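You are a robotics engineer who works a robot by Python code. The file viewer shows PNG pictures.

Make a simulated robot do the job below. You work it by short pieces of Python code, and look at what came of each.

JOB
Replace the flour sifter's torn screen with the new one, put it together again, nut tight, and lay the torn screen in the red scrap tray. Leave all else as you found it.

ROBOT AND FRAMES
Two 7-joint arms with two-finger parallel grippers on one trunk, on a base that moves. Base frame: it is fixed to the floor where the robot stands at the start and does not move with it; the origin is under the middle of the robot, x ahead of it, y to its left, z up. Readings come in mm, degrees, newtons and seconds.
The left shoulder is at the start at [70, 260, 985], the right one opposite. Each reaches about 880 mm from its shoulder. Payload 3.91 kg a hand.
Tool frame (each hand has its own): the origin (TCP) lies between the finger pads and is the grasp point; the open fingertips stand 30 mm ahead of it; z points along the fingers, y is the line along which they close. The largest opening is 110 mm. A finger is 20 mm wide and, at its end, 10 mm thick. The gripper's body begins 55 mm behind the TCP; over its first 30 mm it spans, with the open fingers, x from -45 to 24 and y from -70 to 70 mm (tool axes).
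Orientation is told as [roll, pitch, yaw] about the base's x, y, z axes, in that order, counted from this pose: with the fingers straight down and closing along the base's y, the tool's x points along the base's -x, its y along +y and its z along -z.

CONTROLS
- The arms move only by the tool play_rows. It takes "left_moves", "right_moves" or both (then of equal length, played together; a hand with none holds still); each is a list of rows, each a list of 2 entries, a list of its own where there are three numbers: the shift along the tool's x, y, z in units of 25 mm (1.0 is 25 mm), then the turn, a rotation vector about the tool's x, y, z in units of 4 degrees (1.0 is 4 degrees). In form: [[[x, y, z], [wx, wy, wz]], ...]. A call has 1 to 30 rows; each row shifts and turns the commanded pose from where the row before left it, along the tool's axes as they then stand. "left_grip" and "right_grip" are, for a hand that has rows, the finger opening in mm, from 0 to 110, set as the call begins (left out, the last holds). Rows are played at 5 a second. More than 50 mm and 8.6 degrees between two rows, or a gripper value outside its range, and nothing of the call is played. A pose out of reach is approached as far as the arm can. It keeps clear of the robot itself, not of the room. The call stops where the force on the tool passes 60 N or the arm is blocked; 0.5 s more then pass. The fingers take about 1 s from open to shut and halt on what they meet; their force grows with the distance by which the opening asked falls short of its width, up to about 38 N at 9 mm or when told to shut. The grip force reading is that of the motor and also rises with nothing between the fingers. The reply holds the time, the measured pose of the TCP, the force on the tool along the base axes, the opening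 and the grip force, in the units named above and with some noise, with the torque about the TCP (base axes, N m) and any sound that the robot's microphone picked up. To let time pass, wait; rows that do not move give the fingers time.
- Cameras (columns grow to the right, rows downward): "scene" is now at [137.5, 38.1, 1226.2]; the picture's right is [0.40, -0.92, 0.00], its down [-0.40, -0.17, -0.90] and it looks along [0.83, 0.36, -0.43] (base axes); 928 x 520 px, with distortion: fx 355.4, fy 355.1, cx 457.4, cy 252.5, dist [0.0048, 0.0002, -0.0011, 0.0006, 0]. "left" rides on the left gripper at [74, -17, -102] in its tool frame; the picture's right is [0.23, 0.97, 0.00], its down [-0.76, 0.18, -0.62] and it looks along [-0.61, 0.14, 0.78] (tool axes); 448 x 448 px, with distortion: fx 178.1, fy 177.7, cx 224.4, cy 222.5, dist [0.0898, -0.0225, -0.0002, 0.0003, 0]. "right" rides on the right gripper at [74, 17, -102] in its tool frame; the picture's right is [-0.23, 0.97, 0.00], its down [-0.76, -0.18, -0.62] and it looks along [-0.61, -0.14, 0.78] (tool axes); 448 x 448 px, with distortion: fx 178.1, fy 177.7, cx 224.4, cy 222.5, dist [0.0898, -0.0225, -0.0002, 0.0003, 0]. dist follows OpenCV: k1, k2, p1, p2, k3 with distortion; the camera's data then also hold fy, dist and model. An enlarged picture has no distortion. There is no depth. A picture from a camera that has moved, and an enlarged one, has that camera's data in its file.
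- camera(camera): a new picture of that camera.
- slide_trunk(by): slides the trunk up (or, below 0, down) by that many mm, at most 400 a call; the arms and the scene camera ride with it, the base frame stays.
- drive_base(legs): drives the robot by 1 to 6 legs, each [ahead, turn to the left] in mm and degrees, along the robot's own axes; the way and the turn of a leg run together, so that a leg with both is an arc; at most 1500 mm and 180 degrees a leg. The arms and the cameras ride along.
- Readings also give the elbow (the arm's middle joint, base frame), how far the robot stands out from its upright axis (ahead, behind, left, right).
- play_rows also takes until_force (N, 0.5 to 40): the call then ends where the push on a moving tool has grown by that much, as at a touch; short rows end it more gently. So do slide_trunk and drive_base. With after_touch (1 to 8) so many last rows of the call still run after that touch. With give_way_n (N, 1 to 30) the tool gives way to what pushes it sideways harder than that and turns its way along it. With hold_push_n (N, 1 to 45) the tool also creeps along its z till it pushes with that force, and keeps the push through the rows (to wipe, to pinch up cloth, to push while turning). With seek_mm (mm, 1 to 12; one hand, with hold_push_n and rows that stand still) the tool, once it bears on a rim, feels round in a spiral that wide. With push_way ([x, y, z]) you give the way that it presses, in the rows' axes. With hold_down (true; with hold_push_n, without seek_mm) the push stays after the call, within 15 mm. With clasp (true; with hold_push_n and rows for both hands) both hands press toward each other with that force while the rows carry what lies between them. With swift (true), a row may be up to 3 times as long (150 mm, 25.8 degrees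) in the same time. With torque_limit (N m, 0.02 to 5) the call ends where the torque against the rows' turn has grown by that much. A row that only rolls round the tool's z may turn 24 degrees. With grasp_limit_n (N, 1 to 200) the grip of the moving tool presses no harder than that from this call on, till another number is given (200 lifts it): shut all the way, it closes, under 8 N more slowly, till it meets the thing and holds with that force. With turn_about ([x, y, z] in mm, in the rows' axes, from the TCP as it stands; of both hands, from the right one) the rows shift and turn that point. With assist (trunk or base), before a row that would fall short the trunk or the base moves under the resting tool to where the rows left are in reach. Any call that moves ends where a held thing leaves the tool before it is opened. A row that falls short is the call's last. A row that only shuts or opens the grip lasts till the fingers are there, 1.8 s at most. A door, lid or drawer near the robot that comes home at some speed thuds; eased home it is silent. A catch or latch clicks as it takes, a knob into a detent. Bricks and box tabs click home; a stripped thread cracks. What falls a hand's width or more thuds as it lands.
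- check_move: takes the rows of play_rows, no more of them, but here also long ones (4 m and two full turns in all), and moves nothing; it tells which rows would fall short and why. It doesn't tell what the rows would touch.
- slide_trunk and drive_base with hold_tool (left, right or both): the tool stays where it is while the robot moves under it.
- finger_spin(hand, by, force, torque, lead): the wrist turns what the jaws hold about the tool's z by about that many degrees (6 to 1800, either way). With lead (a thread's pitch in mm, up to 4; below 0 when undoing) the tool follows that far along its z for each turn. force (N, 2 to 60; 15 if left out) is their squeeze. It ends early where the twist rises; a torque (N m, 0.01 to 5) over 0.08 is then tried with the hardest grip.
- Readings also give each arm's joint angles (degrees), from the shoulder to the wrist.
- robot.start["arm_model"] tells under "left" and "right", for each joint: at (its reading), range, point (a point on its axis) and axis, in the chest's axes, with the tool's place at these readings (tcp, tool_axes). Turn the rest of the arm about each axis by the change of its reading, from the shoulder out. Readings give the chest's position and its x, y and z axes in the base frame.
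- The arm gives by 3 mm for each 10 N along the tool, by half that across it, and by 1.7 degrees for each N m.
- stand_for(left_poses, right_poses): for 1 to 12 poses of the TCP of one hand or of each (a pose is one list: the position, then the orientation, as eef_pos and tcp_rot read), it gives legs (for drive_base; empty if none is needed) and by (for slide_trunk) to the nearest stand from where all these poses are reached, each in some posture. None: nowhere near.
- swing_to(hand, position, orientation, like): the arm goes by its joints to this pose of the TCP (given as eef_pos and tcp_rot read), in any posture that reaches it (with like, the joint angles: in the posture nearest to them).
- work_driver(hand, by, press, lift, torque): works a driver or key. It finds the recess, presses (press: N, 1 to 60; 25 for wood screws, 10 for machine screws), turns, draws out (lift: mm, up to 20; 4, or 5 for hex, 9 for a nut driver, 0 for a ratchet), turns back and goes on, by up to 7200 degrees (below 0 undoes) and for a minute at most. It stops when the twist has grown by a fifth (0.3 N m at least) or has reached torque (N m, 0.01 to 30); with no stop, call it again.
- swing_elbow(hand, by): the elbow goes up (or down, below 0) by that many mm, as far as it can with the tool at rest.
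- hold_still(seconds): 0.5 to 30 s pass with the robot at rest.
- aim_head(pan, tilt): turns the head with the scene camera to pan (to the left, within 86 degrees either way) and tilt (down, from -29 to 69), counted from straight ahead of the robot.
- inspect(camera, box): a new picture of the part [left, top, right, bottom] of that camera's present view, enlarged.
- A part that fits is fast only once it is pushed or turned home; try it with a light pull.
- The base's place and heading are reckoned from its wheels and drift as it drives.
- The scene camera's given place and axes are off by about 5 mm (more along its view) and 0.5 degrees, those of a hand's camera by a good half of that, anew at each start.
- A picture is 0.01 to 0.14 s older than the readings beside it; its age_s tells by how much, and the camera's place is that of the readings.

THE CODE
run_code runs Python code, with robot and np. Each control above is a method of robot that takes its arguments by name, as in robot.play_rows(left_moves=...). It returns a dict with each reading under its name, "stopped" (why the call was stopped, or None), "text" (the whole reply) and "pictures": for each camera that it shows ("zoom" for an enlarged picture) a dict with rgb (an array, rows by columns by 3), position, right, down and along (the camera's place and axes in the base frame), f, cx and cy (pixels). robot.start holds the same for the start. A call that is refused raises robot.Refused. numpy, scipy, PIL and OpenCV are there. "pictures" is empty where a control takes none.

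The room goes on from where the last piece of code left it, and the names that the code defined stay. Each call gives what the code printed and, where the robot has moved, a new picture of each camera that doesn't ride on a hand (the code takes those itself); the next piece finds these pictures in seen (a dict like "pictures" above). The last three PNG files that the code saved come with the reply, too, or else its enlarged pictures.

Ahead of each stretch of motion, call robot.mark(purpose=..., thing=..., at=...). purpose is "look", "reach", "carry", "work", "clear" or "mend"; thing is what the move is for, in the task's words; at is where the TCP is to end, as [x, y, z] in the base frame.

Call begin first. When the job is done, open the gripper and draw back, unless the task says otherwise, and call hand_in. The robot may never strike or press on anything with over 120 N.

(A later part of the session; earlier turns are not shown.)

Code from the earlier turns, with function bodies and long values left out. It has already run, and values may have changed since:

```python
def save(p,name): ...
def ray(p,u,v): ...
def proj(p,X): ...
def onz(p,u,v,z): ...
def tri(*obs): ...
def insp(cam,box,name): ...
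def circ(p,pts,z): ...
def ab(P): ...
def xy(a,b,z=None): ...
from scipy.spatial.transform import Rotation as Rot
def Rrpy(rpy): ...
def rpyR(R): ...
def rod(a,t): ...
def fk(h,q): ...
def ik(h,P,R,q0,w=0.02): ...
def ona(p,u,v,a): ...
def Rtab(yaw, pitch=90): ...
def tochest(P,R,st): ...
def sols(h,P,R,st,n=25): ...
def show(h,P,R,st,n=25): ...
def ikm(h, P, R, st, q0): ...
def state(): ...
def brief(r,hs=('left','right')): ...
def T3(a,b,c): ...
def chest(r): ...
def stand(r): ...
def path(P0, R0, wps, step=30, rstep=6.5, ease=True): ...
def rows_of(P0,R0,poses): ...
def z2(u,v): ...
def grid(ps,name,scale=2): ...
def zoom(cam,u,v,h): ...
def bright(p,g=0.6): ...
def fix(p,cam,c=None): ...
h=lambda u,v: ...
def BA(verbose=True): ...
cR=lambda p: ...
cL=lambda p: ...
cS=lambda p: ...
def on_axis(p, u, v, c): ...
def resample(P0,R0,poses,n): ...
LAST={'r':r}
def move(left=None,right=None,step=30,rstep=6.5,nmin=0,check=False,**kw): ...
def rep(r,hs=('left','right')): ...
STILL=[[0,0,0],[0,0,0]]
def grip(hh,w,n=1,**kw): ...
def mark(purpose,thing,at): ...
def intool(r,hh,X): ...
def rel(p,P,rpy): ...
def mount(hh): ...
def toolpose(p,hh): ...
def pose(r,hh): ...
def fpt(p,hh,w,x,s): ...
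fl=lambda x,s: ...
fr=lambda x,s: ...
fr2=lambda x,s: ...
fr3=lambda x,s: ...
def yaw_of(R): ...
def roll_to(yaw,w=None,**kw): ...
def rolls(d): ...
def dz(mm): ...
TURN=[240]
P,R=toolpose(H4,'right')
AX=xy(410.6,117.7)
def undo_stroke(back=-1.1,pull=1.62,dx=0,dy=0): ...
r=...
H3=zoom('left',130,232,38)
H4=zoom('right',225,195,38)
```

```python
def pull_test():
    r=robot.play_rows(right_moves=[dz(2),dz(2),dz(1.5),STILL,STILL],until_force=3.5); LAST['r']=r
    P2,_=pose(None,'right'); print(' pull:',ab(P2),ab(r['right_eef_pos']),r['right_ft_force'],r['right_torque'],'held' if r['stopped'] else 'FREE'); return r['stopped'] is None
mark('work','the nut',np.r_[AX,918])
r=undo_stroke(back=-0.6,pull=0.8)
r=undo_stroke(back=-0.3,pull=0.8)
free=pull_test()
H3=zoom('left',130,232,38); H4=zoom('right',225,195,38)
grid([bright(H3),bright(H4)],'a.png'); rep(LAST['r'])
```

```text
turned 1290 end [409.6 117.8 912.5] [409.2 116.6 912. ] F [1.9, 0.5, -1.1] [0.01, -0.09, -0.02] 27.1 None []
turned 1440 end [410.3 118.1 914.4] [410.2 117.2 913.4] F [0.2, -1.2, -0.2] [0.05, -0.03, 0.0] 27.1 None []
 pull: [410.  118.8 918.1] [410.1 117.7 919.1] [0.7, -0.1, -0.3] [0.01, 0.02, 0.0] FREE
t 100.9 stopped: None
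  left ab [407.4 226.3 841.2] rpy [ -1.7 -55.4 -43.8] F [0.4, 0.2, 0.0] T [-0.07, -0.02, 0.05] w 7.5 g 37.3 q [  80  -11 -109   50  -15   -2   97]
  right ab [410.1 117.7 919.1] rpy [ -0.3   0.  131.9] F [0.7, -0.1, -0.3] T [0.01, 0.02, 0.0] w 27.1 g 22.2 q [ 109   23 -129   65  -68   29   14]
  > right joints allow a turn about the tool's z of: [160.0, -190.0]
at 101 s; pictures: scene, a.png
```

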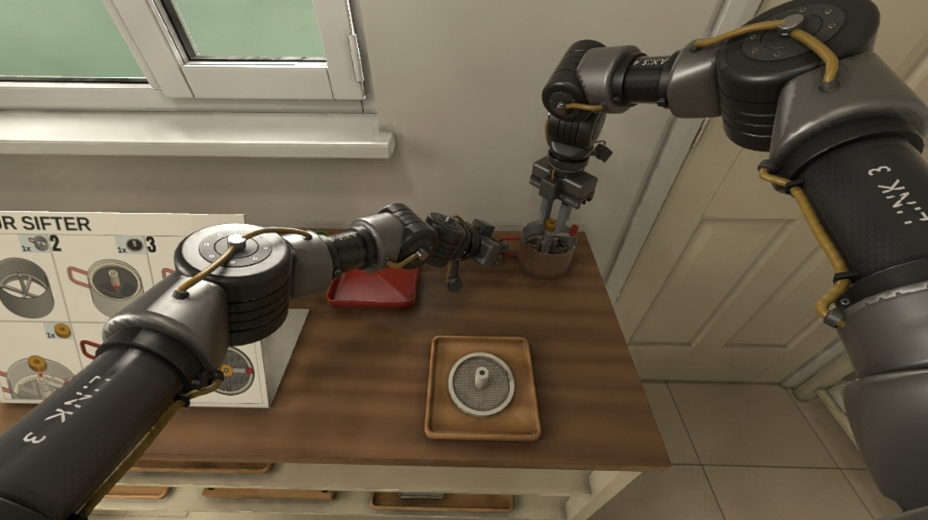

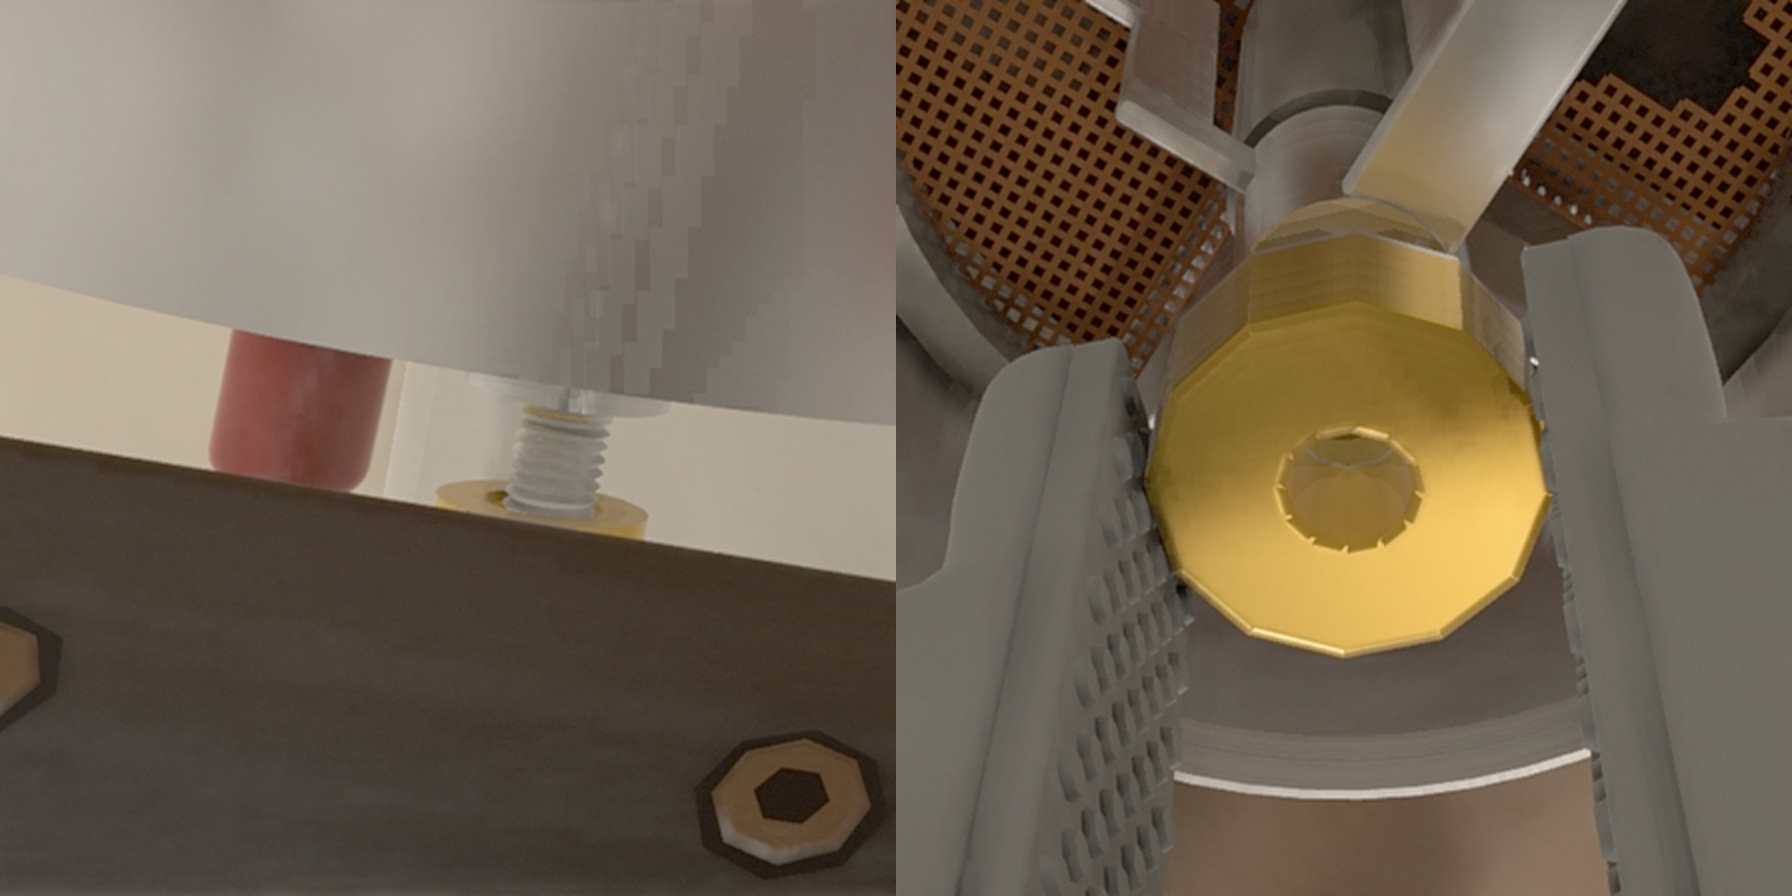

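```python
NUTP=xy(175,75)
CMD={'right':(xy(410.1,118.2,918.6),Rtab(132))}
def pose2(hh):
    # mean of the TCP reading and the camera's pose
    P,R=pose(None,hh); r=LAST['r']; P2=np.array(r[hh+'_eef_pos']); R2=Rrpy(r[hh+'_tcp_rot'])
    return (P+P2)/2,Rot.from_matrix(np.array([R,R2])).mean().as_matrix()
def move(left=None,right=None,step=30,rstep=6.5,nmin=0,check=False,extra=0,**kw):
    pl={}
    for hh,w in (('left',left),('right',right)):
        if w is not None:
            P0,R0=CMD[hh] if CMD.get(hh) is not None else pose2(hh); pl[hh]=(P0,R0,path(P0,R0,w,step,rstep))
    n=max([len(v[2]) for v in pl.values()]+[nmin]); args={}
    for hh,(P0,R0,ps) in pl.items():
        if len(ps)!=n: ps=resample(P0,R0,ps,n)
        args[hh+'_moves']=rows_of(P0,R0,ps)+[STILL]*extra
    if check:
        print(n,'rows:',robot.check_move(**args)['text']); return
    r=robot.play_rows(**args,**kw); rep(r,list(pl))
    for hh,(P0,R0,ps) in pl.items():
        CMD[hh]=None if (r['stopped'] or 'hold_push_n' in kw or 'give_way_n' in kw) else ps[-1]
        P,R=pose(None,hh); print('  cam-implied',hh,ab(P),round(yaw_of(R),1))
    return r
Rn=Rtab(132)
w=[(xy(410.1,118.2,945),Rn),(xy(370,112,960),Rn),(xy(240,85,915),Rn),(np.r_[NUTP,860],Rn),(np.r_[NUTP,832],Rn)]
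move(right=w,step=28,check=True)
mark('carry','the nut',np.r_[NUTP,823.5])
r=move(right=w,step=28)
r=move(right=[(np.r_[NUTP,818],Rn)],step=3,until_force=3)
print(pose2('right')[0][2])
H3=zoom('left',130,232,38); H4=zoom('right',225,195,38)
grid([bright(H3),bright(H4)],'a.png')
H5=zoom('scene',548,235,44); save(bright(H5,.8),'b.png')
```

```text
13 rows: every row is in reach
t 103.9 stopped: None
  right ab [174.5  74.1 833.3] rpy [  0.   -0.2 131.9] F [0.1, 1.1, -0.5] T [-0.02, 0.0, -0.01] w 27.1 g 22.1 q [ 106   46 -123  128  -66   -4   50]
  > right joints allow a turn about the tool's z of: [120.0, -220.0]
  cam-implied right [173.9  74.3 833.3] 131.8
t 105.5 stopped: stopped in row 5 (right hand): the force on the tool changed by as much as was asked; the commanded pose now lies on the row's line, as far along as the tool got
  right ab [174.2  72.8 825.7] rpy [  0.   -0.2 131.9] F [0.0, 0.0, 0.2] T [0.03, 0.03, -0.01] w 27.1 g 22.4 q [ 105   45 -123  128  -66   -5   50]
  > right joints allow a turn about the tool's z of: [120.0, -220.0]
  > stopped in row 5 (right hand): the force on the tool changed by as much as was asked; the commanded pose now lies on the row's line, as far along as the tool got
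  cam-implied right [173.1  75.8 825.1] 131.8
825.4107919654475
at 105 s; pictures: scene, a.png, b.png
```

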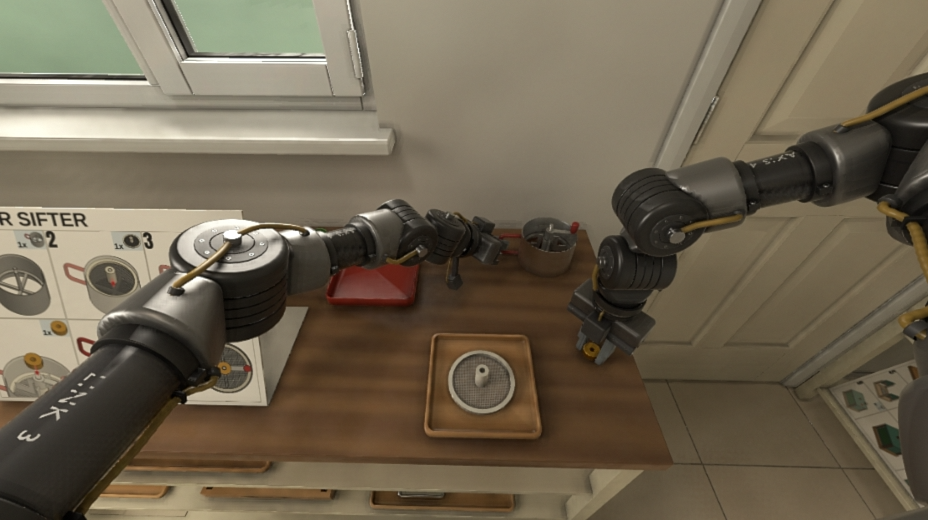

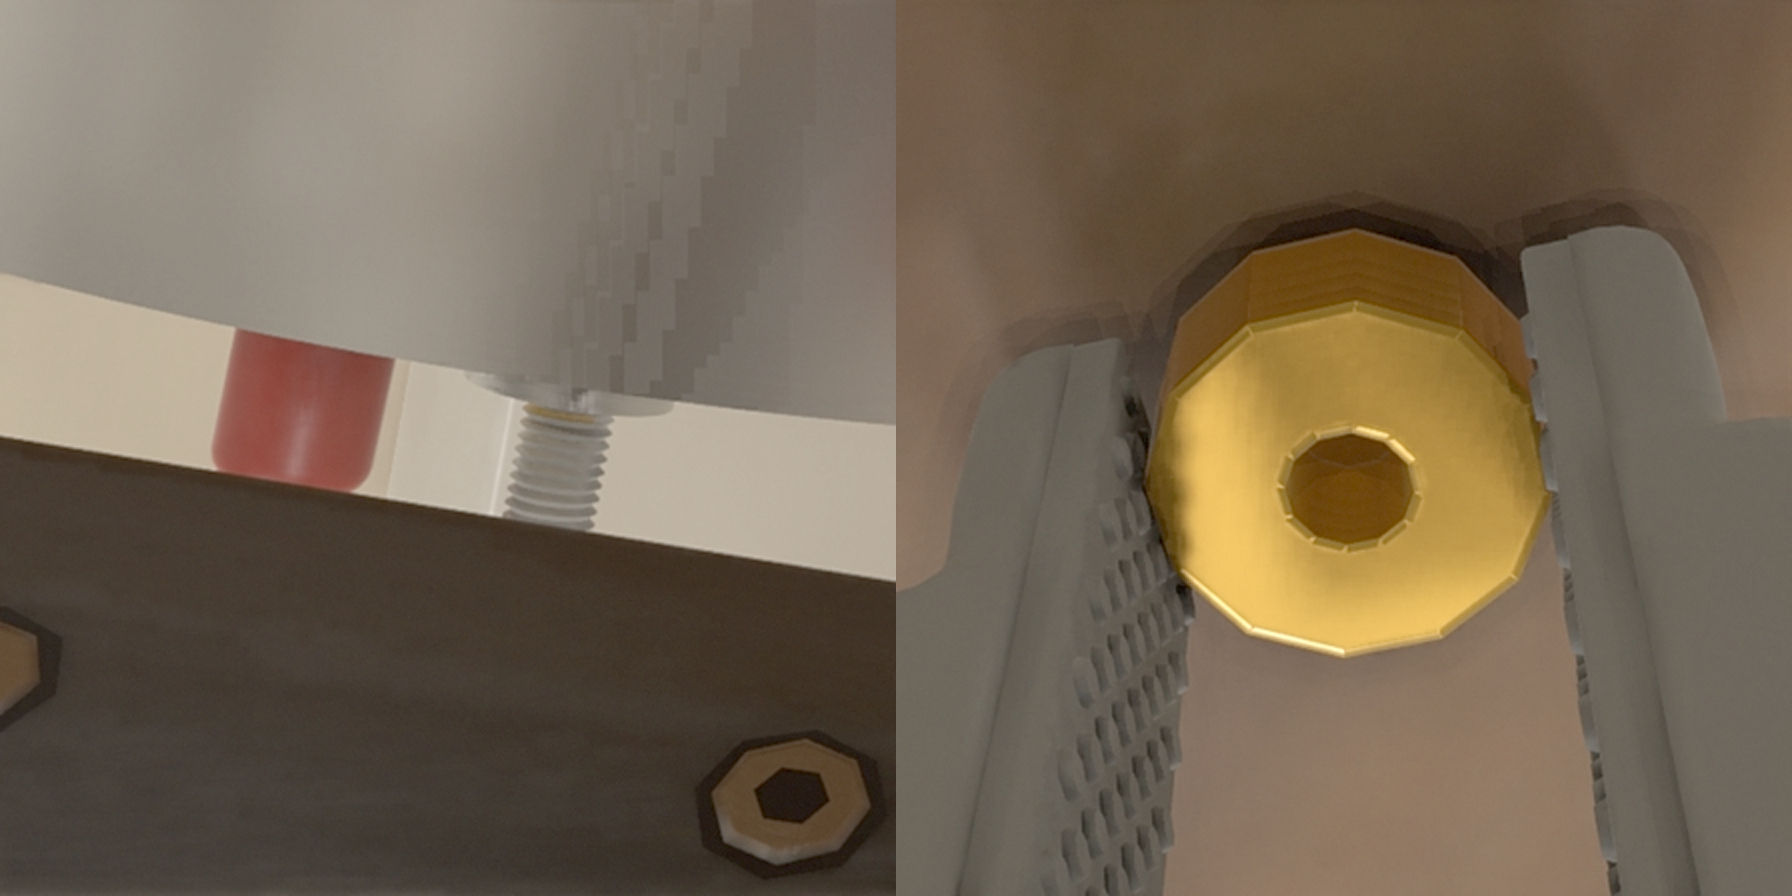

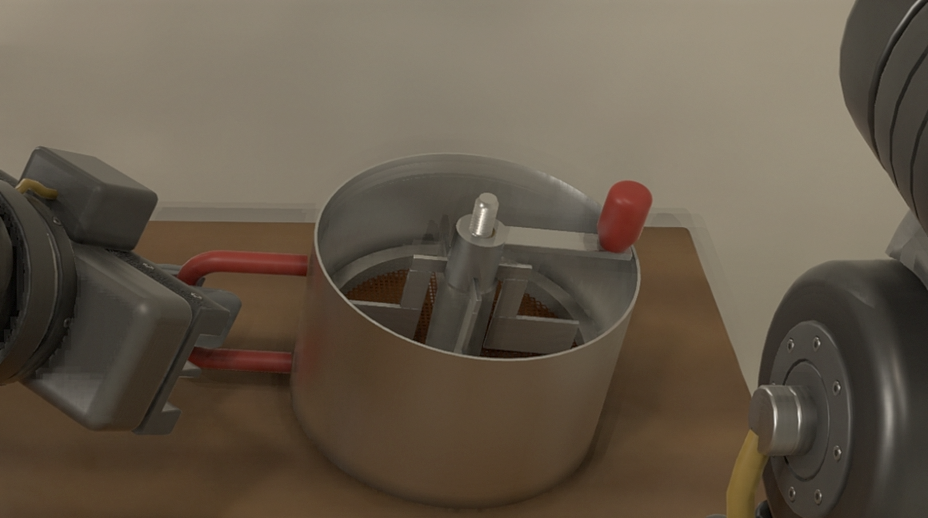

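```python
zt=790; NUTPOSE=pose2('right')
s=cS(H5)
for nm,uv in dict(posttip=(487,198),hubtop=(480.5,230),hubbot=(468,280)).items(): print(nm,on_axis(s,*uv,AX))
a0=410.3
for nm,uv in dict(tip=(487,198),hubtop=(480.5,230),hubL=(457,228),hubR=(504,233),bladetopL=(413,256),bladetopR=(532,267),lowtopR=(579,322),lowbotR=(575,349),innerR=(503,279),knob=(630,189),crankend=(632,255)).items(): print(nm,ab(ona(s,*uv,a0)))
print('bladetopL', ab(onz(s,413,256,855)),ab(onz(s,532,267,855)))
Hs=zoom('scene',482,380,44); save(bright(Hs,.9),'b.png')
```

```text
posttip (np.float64(886.9), 0.8)
hubtop (np.float64(872.7), 0.6)
hubbot (np.float64(849.5), 1.0)
tip [410.3 118.6 887.4]
hubtop [410.3 118.4 873.1]
hubL [410.3 126.6 874. ]
hubR [410.3 110.  871.8]
bladetopL [410.3 139.9 861.1]
bladetopR [410.3  97.4 856.3]
lowtopR [410.3  75.7 830.3]
lowbotR [410.3  74.4 816.9]
innerR [410.3 106.6 850.6]
knob [410.3  70.8 891.7]
crankend [410.3  63.6 862.2]
bladetopL [417.4 138.  855. ] [411.8  96.9 855. ]
at 105 s; pictures: b.png
```

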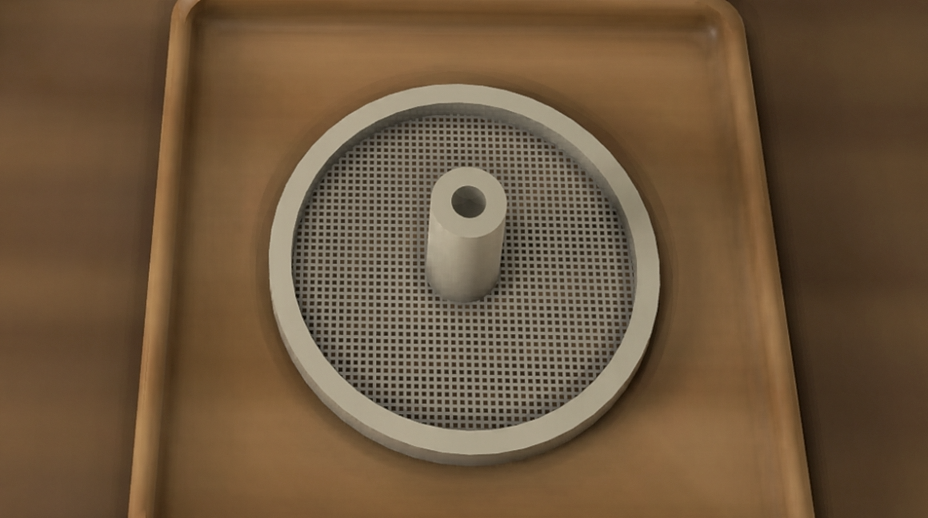

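```python
AX=xy(410.2,118.0)
mark('clear','the nut',np.r_[NUTP,860])
r=grip('right',36)
Ra=Rtab(85)
w=[(np.r_[NUTPOSE[0][:2],862],Rn),(xy(240,85,925),Rtab(118)),(xy(370,112,950),Rtab(92)),(np.r_[AX,935],Ra),(np.r_[AX,915],Ra)]
move(right=w,step=28,check=True)
mark('reach','the agitator',np.r_[AX,891])
r=move(right=w,step=28,right_grip=32)
H4=zoom('right',225,180,50); H3=zoom('left',130,232,38)
grid([bright(H3),bright(H4)],'a.png')
H5=zoom('scene',590,350,44); save(bright(H5,.8),'b.png')
print(proj(cR(H4),[np.r_[AX,887],np.r_[AX,873]])*2+[896,0])
```

```text
t 106.2 stopped: None
  right ab [174.2  74.6 824.5] rpy [  0.   -0.2 131.9] F [0.0, 0.1, -0.6] T [0.04, 0.0, 0.01] w 36.0 g 0.1 q [ 105   45 -123  128  -66   -5   50]
  > right joints allow a turn about the tool's z of: [120.0, -220.0]
13 rows: every row is in reach
t 109.3 stopped: None
  right ab [409.1 118.4 914.6] rpy [ 0.1  0.2 85.2] F [0.3, -0.3, -0.4] T [-0.02, -0.01, -0.01] w 32.0 g 0.1 q [ 108   22 -127   64  -71   28   59]
  > right joints allow a turn about the tool's z of: [120.0, -240.0]
  cam-implied right [409.5 119.9 915.8] 85.2
[[1334.4  545.1]
 [1334.2  476.9]]
at 109 s; pictures: scene, a.png, b.png
```

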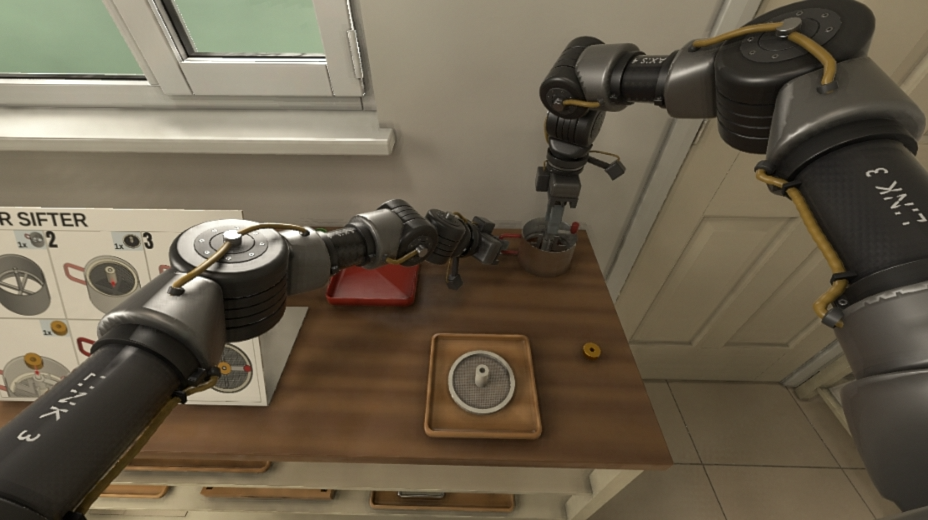

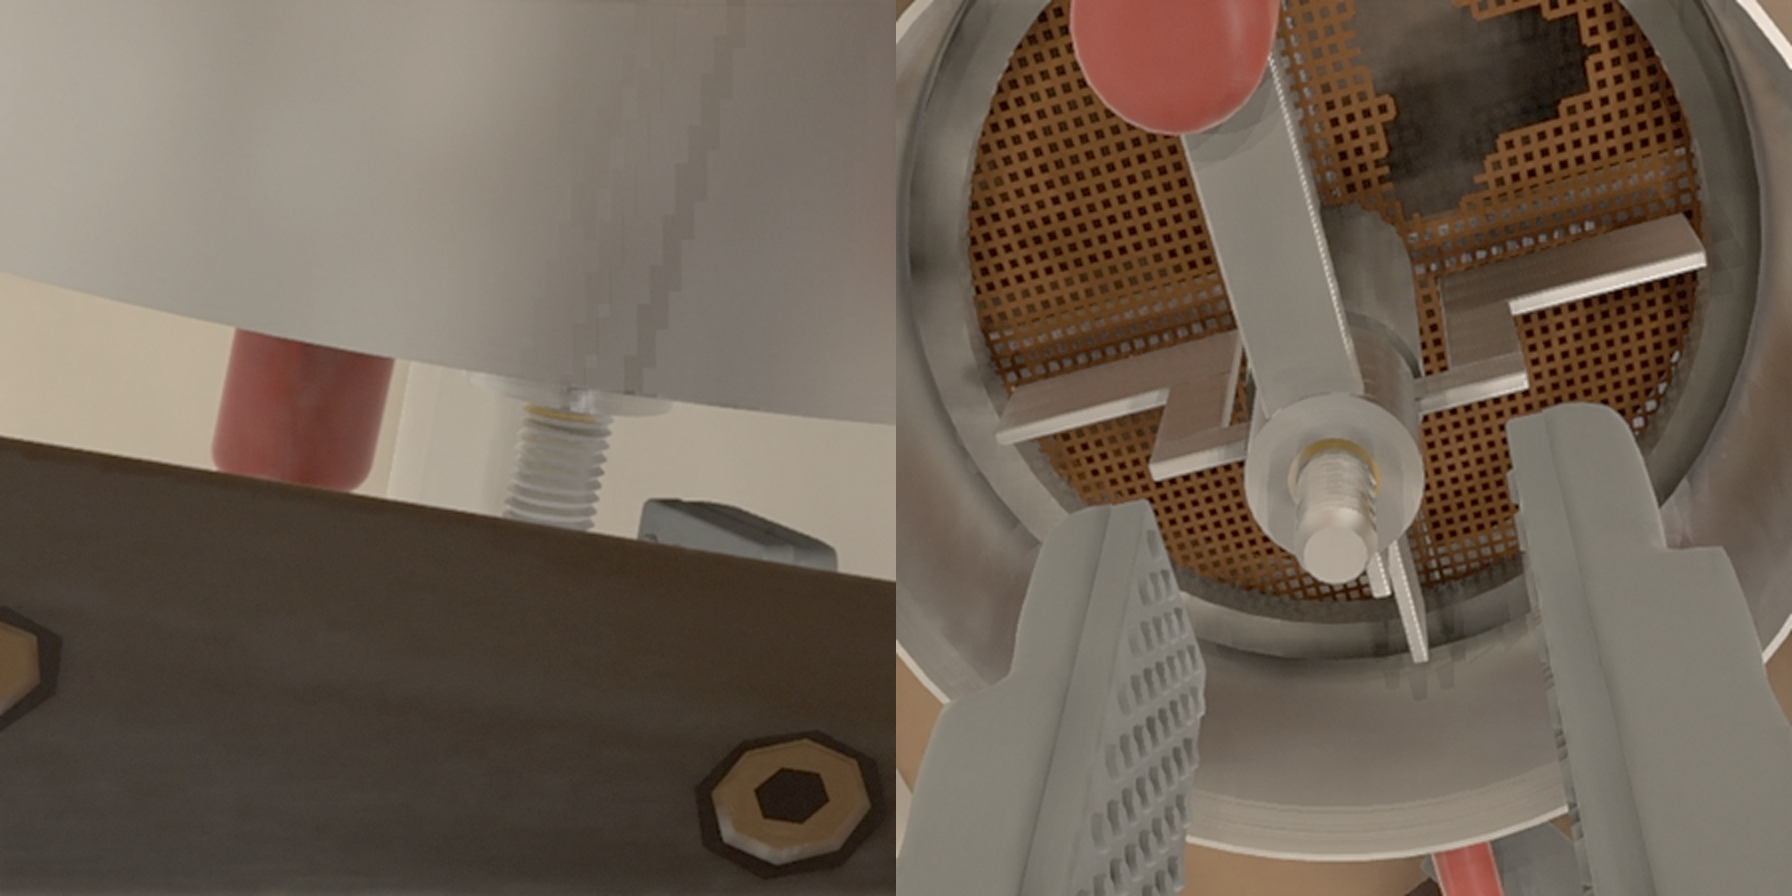

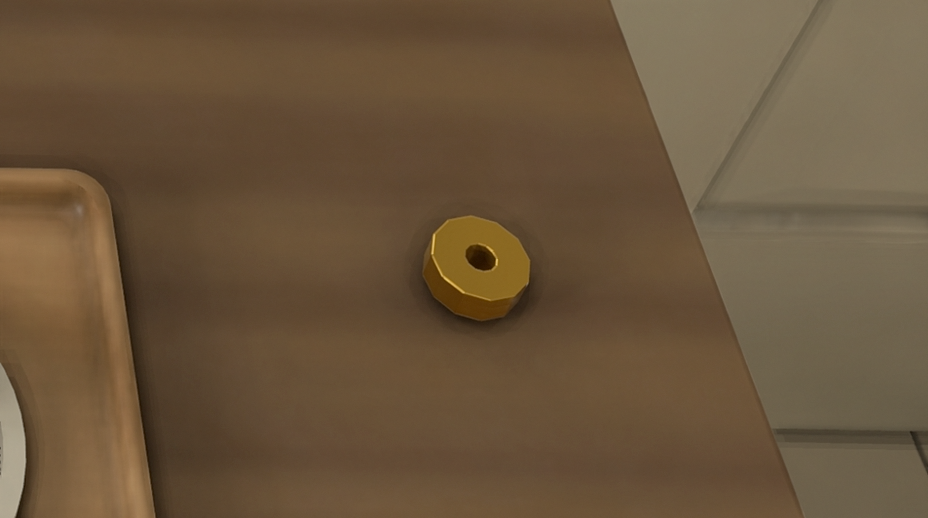

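```python
def tcam(p,hh='right'):
    # picture with its (corrected) pose expressed in the tool frame
    t,Rm=mount(hh); q=dict(p); q['position']=t; q['right'],q['down'],q['along']=Rm.T; return fix(q,hh)
T=tcam(H4)
hubpts=[z2(*p) for p in [(1245,480),(1424,476),(1335,392),(1270,418),(1400,417),(1268,535),(1405,532)]]
for d in (40,42,44): print(d,circ(T,hubpts,d),onz(T,*z2(1335.5,553),d-14))
b1,b2=onz(T,*z2(998,440),85),onz(T,*z2(1706,260),85); print(b1,b2,np.degrees(np.arctan2(*(b2-b1)[:2])))
b1,b2=onz(T,*z2(1152,474),57),onz(T,*z2(1528,381),57); print(b1,b2,np.degrees(np.arctan2(*(b2-b1)[:2])))
print(CMD['right'][0][2])
```

```text
40 (array([ 2.9, -0.6]), np.float64(9.0), np.float64(0.13)) [ 2.5 -0.6 26. ]
42 (array([ 1.9, -0.8]), np.float64(9.1), np.float64(0.13)) [ 1.4 -0.9 28. ]
44 (array([ 0.9, -1. ]), np.float64(9.2), np.float64(0.13)) [ 0.4 -1.1 30. ]
[ -3.9 -46.   85. ] [-1.5 43.4 85. ] 1.5360041752098126
[ -0.1 -21.9  57. ] [ 1.  19.9 57. ] 1.5724693602753494
914.9999999999999
at 109 s; pictures: none, as the robot has not moved
```

```python
P0,R0_=CMD['right']; Ra=Rtab(86.5)
Pg=P0+R0_@[2.0,-0.7,0]; Pg[2]=891.5
mark('reach','the agitator',Pg)
r=move(right=[(Pg,Ra)],step=10)
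H4=zoom('right',225,190,50); H5=zoom('scene',548,235,44)
save(bright(H5,.8),'b.png'); grid([bright(H4)],'a.png')
print(proj(tcam(H4),[[0,0,18.5],[0,0,4.5]])*2)
```

```text
t 110.7 stopped: None
  right ab [411.  116.  892.4] rpy [ 0.2  0.  86.8] F [-0.4, 0.0, 0.2] T [-0.02, -0.02, -0.02] w 32.0 g 0.0 q [ 106   23 -127   63  -69   27   57]
  > right joints allow a turn about the tool's z of: [120.0, -240.0]
  cam-implied right [412.4 117.2 892.1] 86.7
[[453.  529.8]
 [454.2 619.3]]
at 111 s; pictures: scene, b.png, a.png
```

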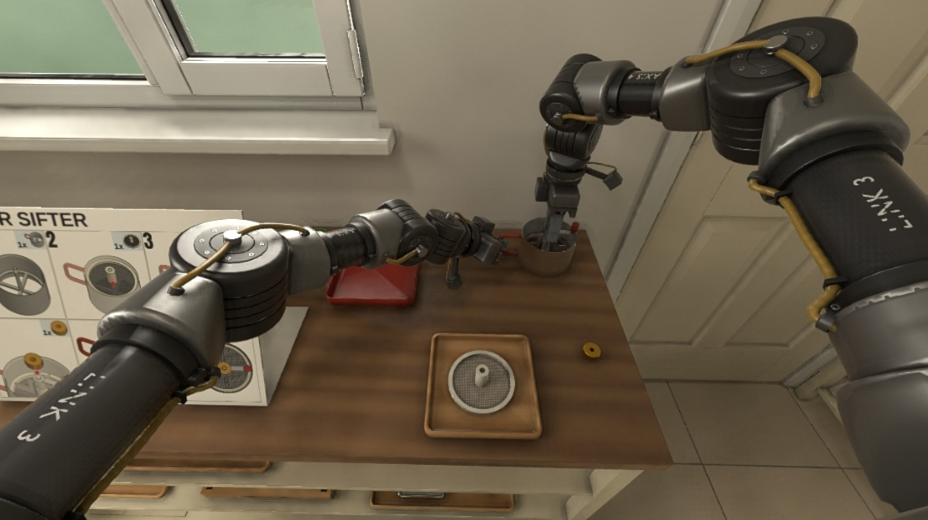

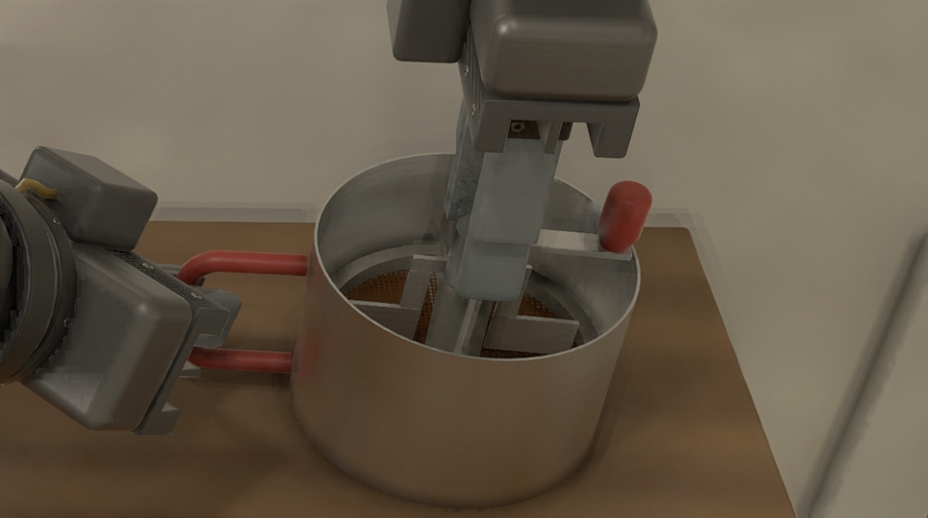

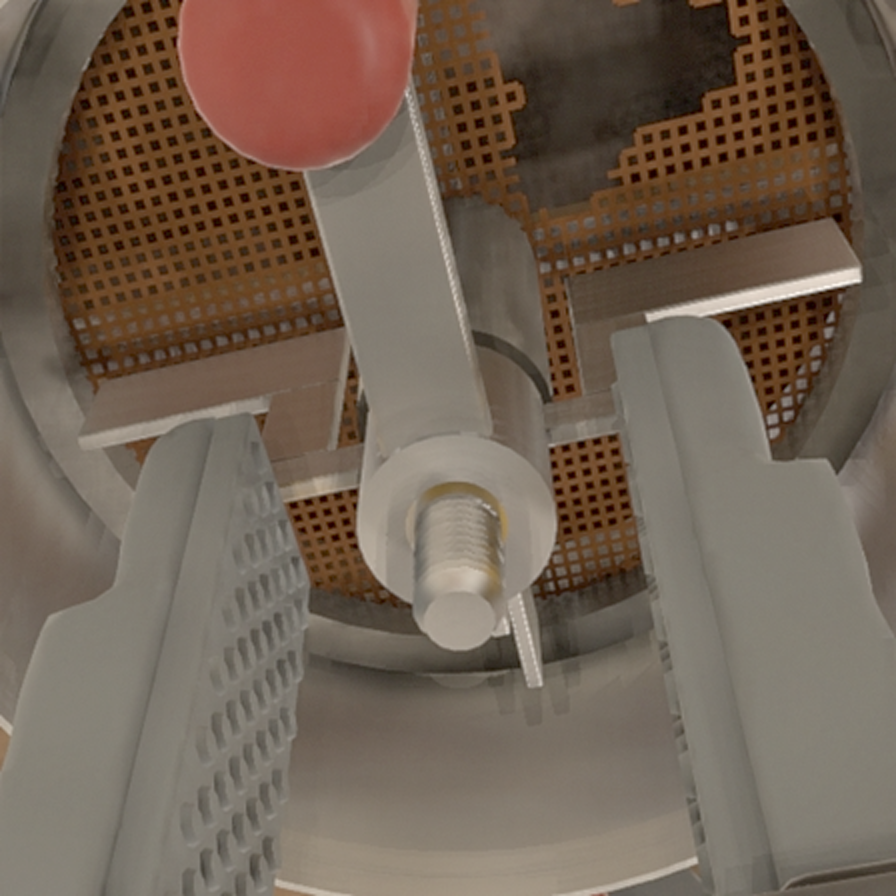

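```python
mark('reach','the agitator',Pg)
r=grip('right',0,grasp_limit_n=32)
AG_in=zoom('right',225,190,50); AG_full=robot.camera(camera='right')['pictures']['right']
mark('carry','the agitator',xy(285,105,865))
r=move(right=[(Pg+[0,0,42],Ra)],step=6,until_force=8)
H4=zoom('right',225,190,50); H5=zoom('scene',548,225,44)
save(bright(H5,.8),'b.png'); grid([bright(AG_in),bright(H4)],'a.png')
```

```text
t 111.6 stopped: None
  right ab [411.2 115.8 892.4] rpy [ 0.1  0.  86.8] F [-1.1, -1.4, -0.3] T [0.02, 0.04, 0.0] w 17.0 g 31.4 q [ 106   23 -127   64  -69   26   57]
  > right joints allow a turn about the tool's z of: [120.0, -240.0]
t 113.8 stopped: None
  right ab [410.7 119.  933.2] rpy [-0.1  0.  86.9] F [0.6, 1.2, -0.6] T [0.03, 0.03, 0.05] w 17.0 g 31.3 q [ 110   22 -126   63  -72   29   56]
  > right joints allow a turn about the tool's z of: [120.0, -240.0]
  cam-implied right [411.2 119.3 933.3] 86.7
at 114 s; pictures: scene, b.png, a.png
```

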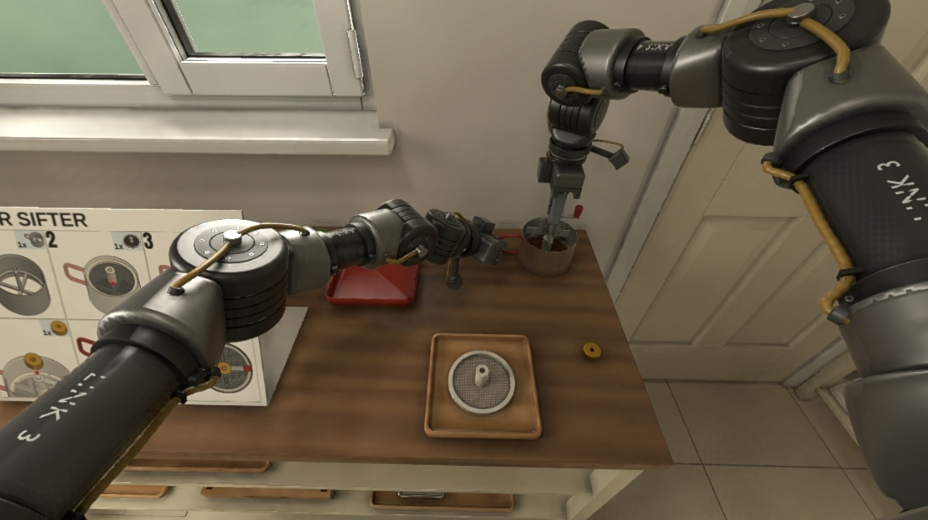

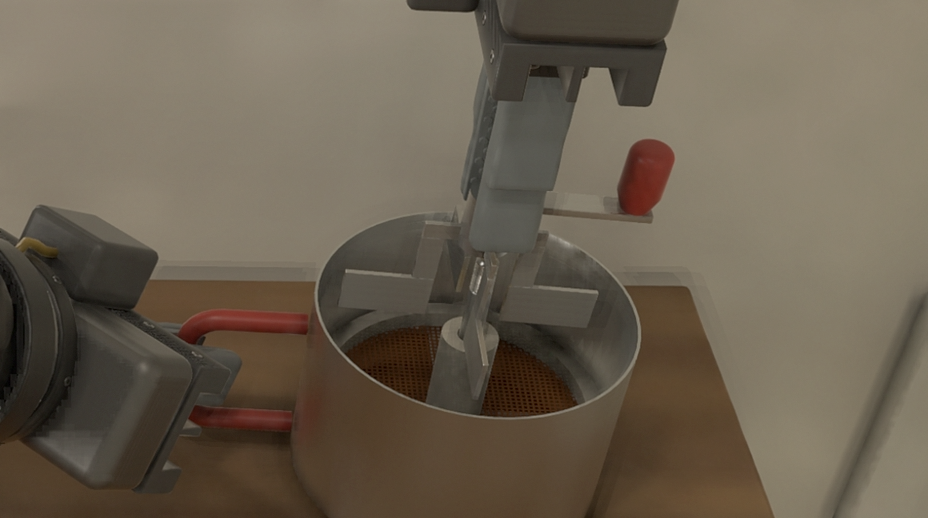

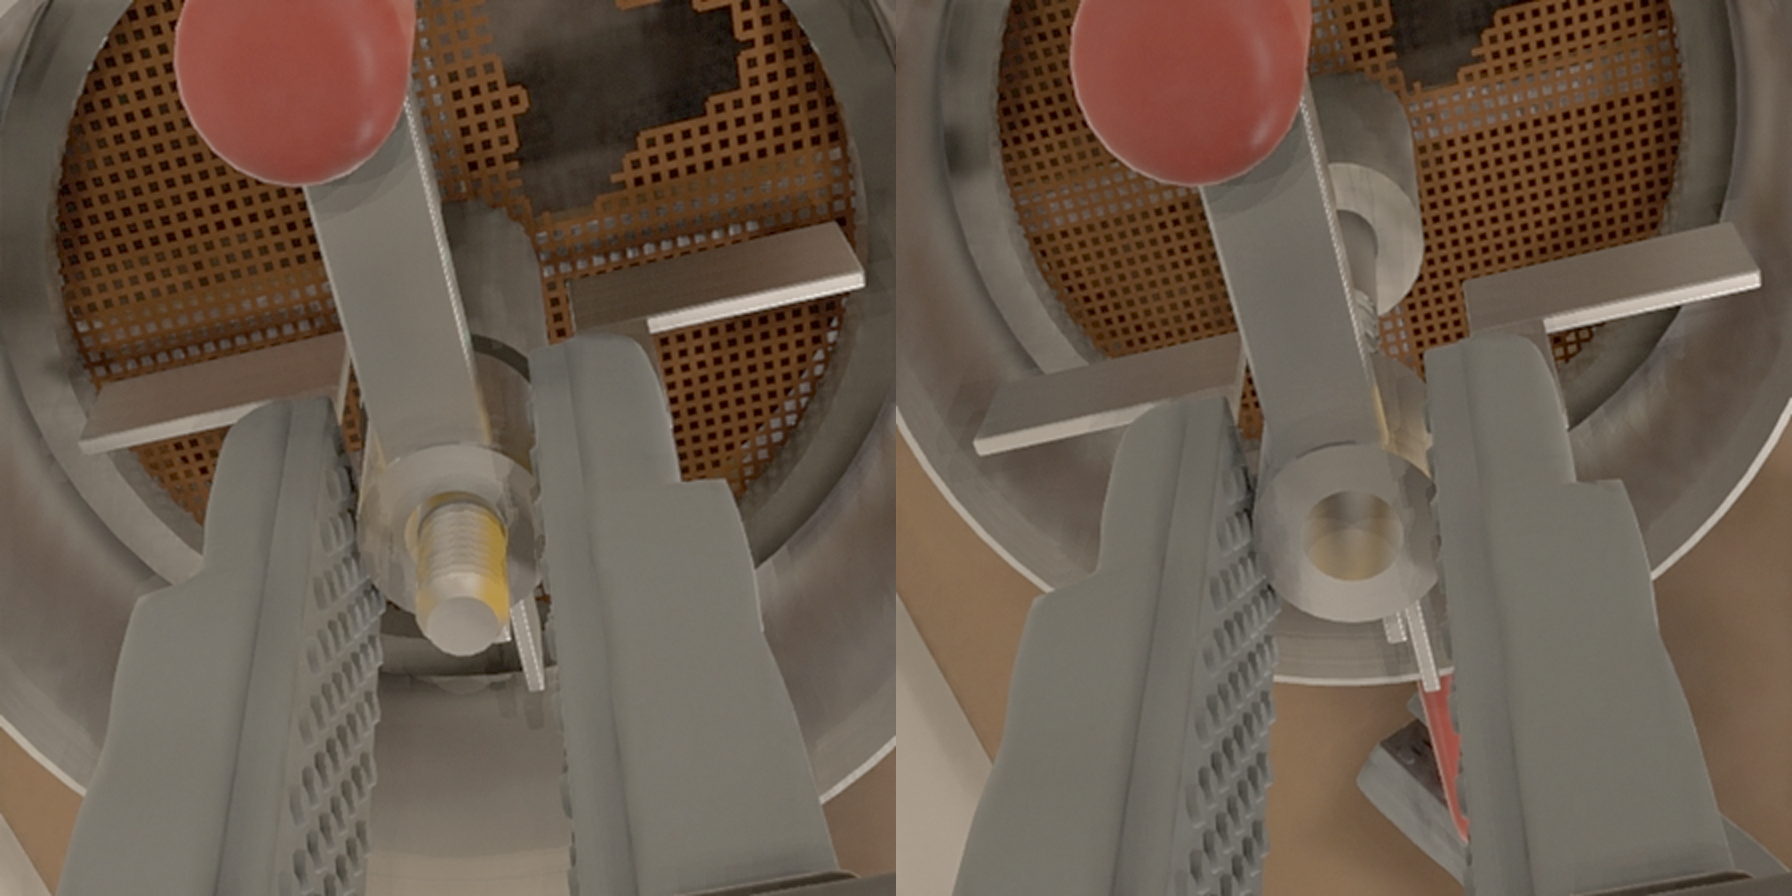

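```python
AG_ref_r,AG_ref_s=H4,H5
AGP=xy(285,100)
w=[(np.r_[Pg[:2],972],Ra),(xy(365,110,985),Ra),(xy(300,101,950),Ra),(np.r_[AGP,905],Ra),(np.r_[AGP,874],Ra)]
move(right=w,step=25,check=True)
mark('carry','the agitator',np.r_[AGP,866])
r=move(right=w,step=25)
r=move(right=[(np.r_[AGP,858],Ra)],step=3,until_force=3)
H4=zoom('right',225,190,50); H5=zoom('scene',555,265,55)
save(bright(H5,.8),'b.png'); grid([bright(H4)],'a.png')
```

```text
11 rows: every row is in reach
t 116.4 stopped: None
  right ab [284.6  99.  873.5] rpy [ 0.   0.1 86.9] F [0.1, 0.6, -0.1] T [0.04, 0.02, -0.01] w 17.0 g 31.1 q [ 110   37 -124  104  -66   11   80]
  > right joints allow a turn about the tool's z of: [90.0, -250.0]
  cam-implied right [285.1  99.  872.6] 86.8
t 118.0 stopped: stopped in row 6 (right hand): the force on the tool changed by as much as was asked; the commanded pose now lies on the row's line, as far along as the tool got
  right ab [285.1  98.3 866.6] rpy [ 0.   0.1 86.9] F [-0.2, 0.1, -0.5] T [0.01, -0.01, -0.01] w 17.0 g 31.3 q [ 109   37 -124  104  -65   10   80]
  > right joints allow a turn about the tool's z of: [90.0, -250.0]
  > stopped in row 6 (right hand): the force on the tool changed by as much as was asked; the commanded pose now lies on the row's line, as far along as the tool got
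  cam-implied right [285.3 100.4 865.3] 86.7
at 118 s; pictures: scene, b.png, a.png
```

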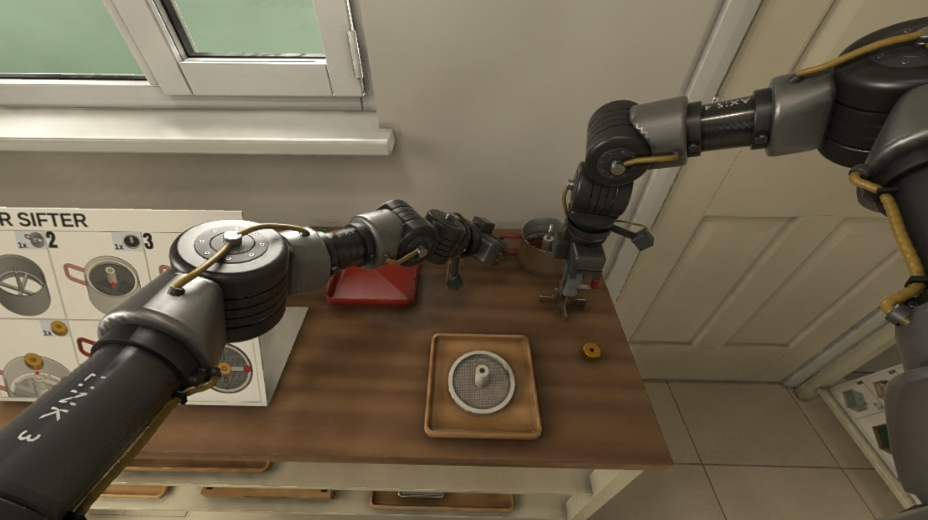

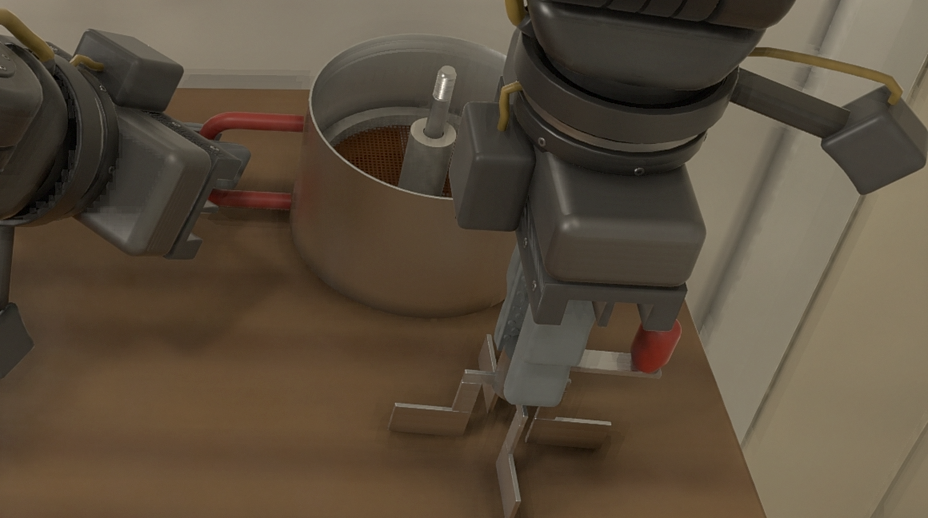

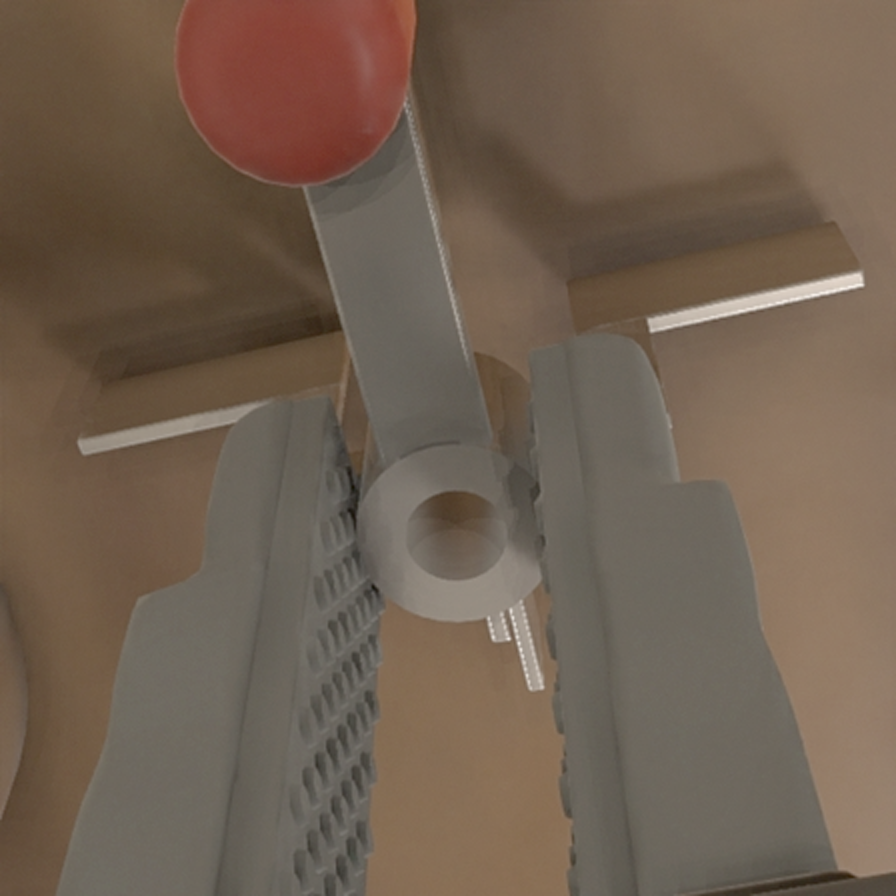

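```python
AGPOSE=pose2('right')
s=cS(H5); print('old hub top',on_axis(s,433.5,133.5,AX),'post',on_axis(s,447,72,AX))
s=cS(Hs)
for z in (798,802,806):
    c,R_,e=circ(s,[(269,262),(660,270),(462,84),(462,453),(330,130),(595,400),(325,395),(600,138)],z); print(z,ab(np.r_[c,z]),R_,e,'hub top',on_axis(s,468.5,201.5,c),'rim bottom',round(onz(s,462,465,z)[0]-onz(s,462,453,z)[0],1))
mark('clear','the agitator',np.r_[AGP,905])
r=grip('right',34)
Rt=Rtab(45,72); AX=xy(410.5,118)
Pt=np.r_[AX,838]-17*Rt[:,2]
w=[(np.r_[AGPOSE[0][:2],905],Ra),(xy(335,105,945),Rtab(68,82)),(np.r_[Pt[:2],935],Rtab(48,73)),(np.r_[Pt[:2],900],Rt),(Pt,Rt)]
move(right=w,step=22,check=True)
mark('reach','the torn screen',Pt)
r=move(right=w,step=22,right_grip=36)
H4=zoom('right',225,190,50); H5=zoom('scene',548,225,44)
save(bright(H5,.8),'b.png'); grid([bright(H4)],'a.png')
P,R=CMD['right']; print(proj(tcam(H4),[R.T@(np.r_[AX,z]-P) for z in (849,887)])*2)
```

```text
old hub top (np.float64(851.1), 0.6) post (np.float64(886.1), 0.6)
798 [123.5 264.6 798. ] 53.1 0.78 hub top (np.float64(827.4), 0.4) rim bottom -3.0
802 [121.5 264.8 802. ] 52.8 0.77 hub top (np.float64(831.2), 0.4) rim bottom -2.9
806 [119.5 265.  806. ] 52.4 0.77 hub top (np.float64(835.0), 0.4) rim bottom -2.9
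t 118.5 stopped: None
  right ab [284.9  99.6 866.9] rpy [ 0.   0.  86.8] F [-0.7, 0.6, 0.4] T [-0.01, -0.01, -0.03] w 34.0 g 0.1 q [ 109   37 -124  103  -65   10   80]
  > right joints allow a turn about the tool's z of: [90.0, -250.0]
13 rows: every row is in reach
t 121.5 stopped: None
  right ab [407.  114.9 852.9] rpy [ -0.1 -18.   45.3] F [0.1, 0.2, -0.5] T [-0.01, 0.01, 0.01] w 35.8 g 0.0 q [ 100   39 -116   83  -54    6  104]
  > right joints allow a turn about the tool's z of: [70.0, -290.0]
  cam-implied right [407.7 114.9 854.9] 45.2
[[ 463.   638. ]
 [ 505.5 1062.4]]
at 121 s; pictures: scene, b.png, a.png
```

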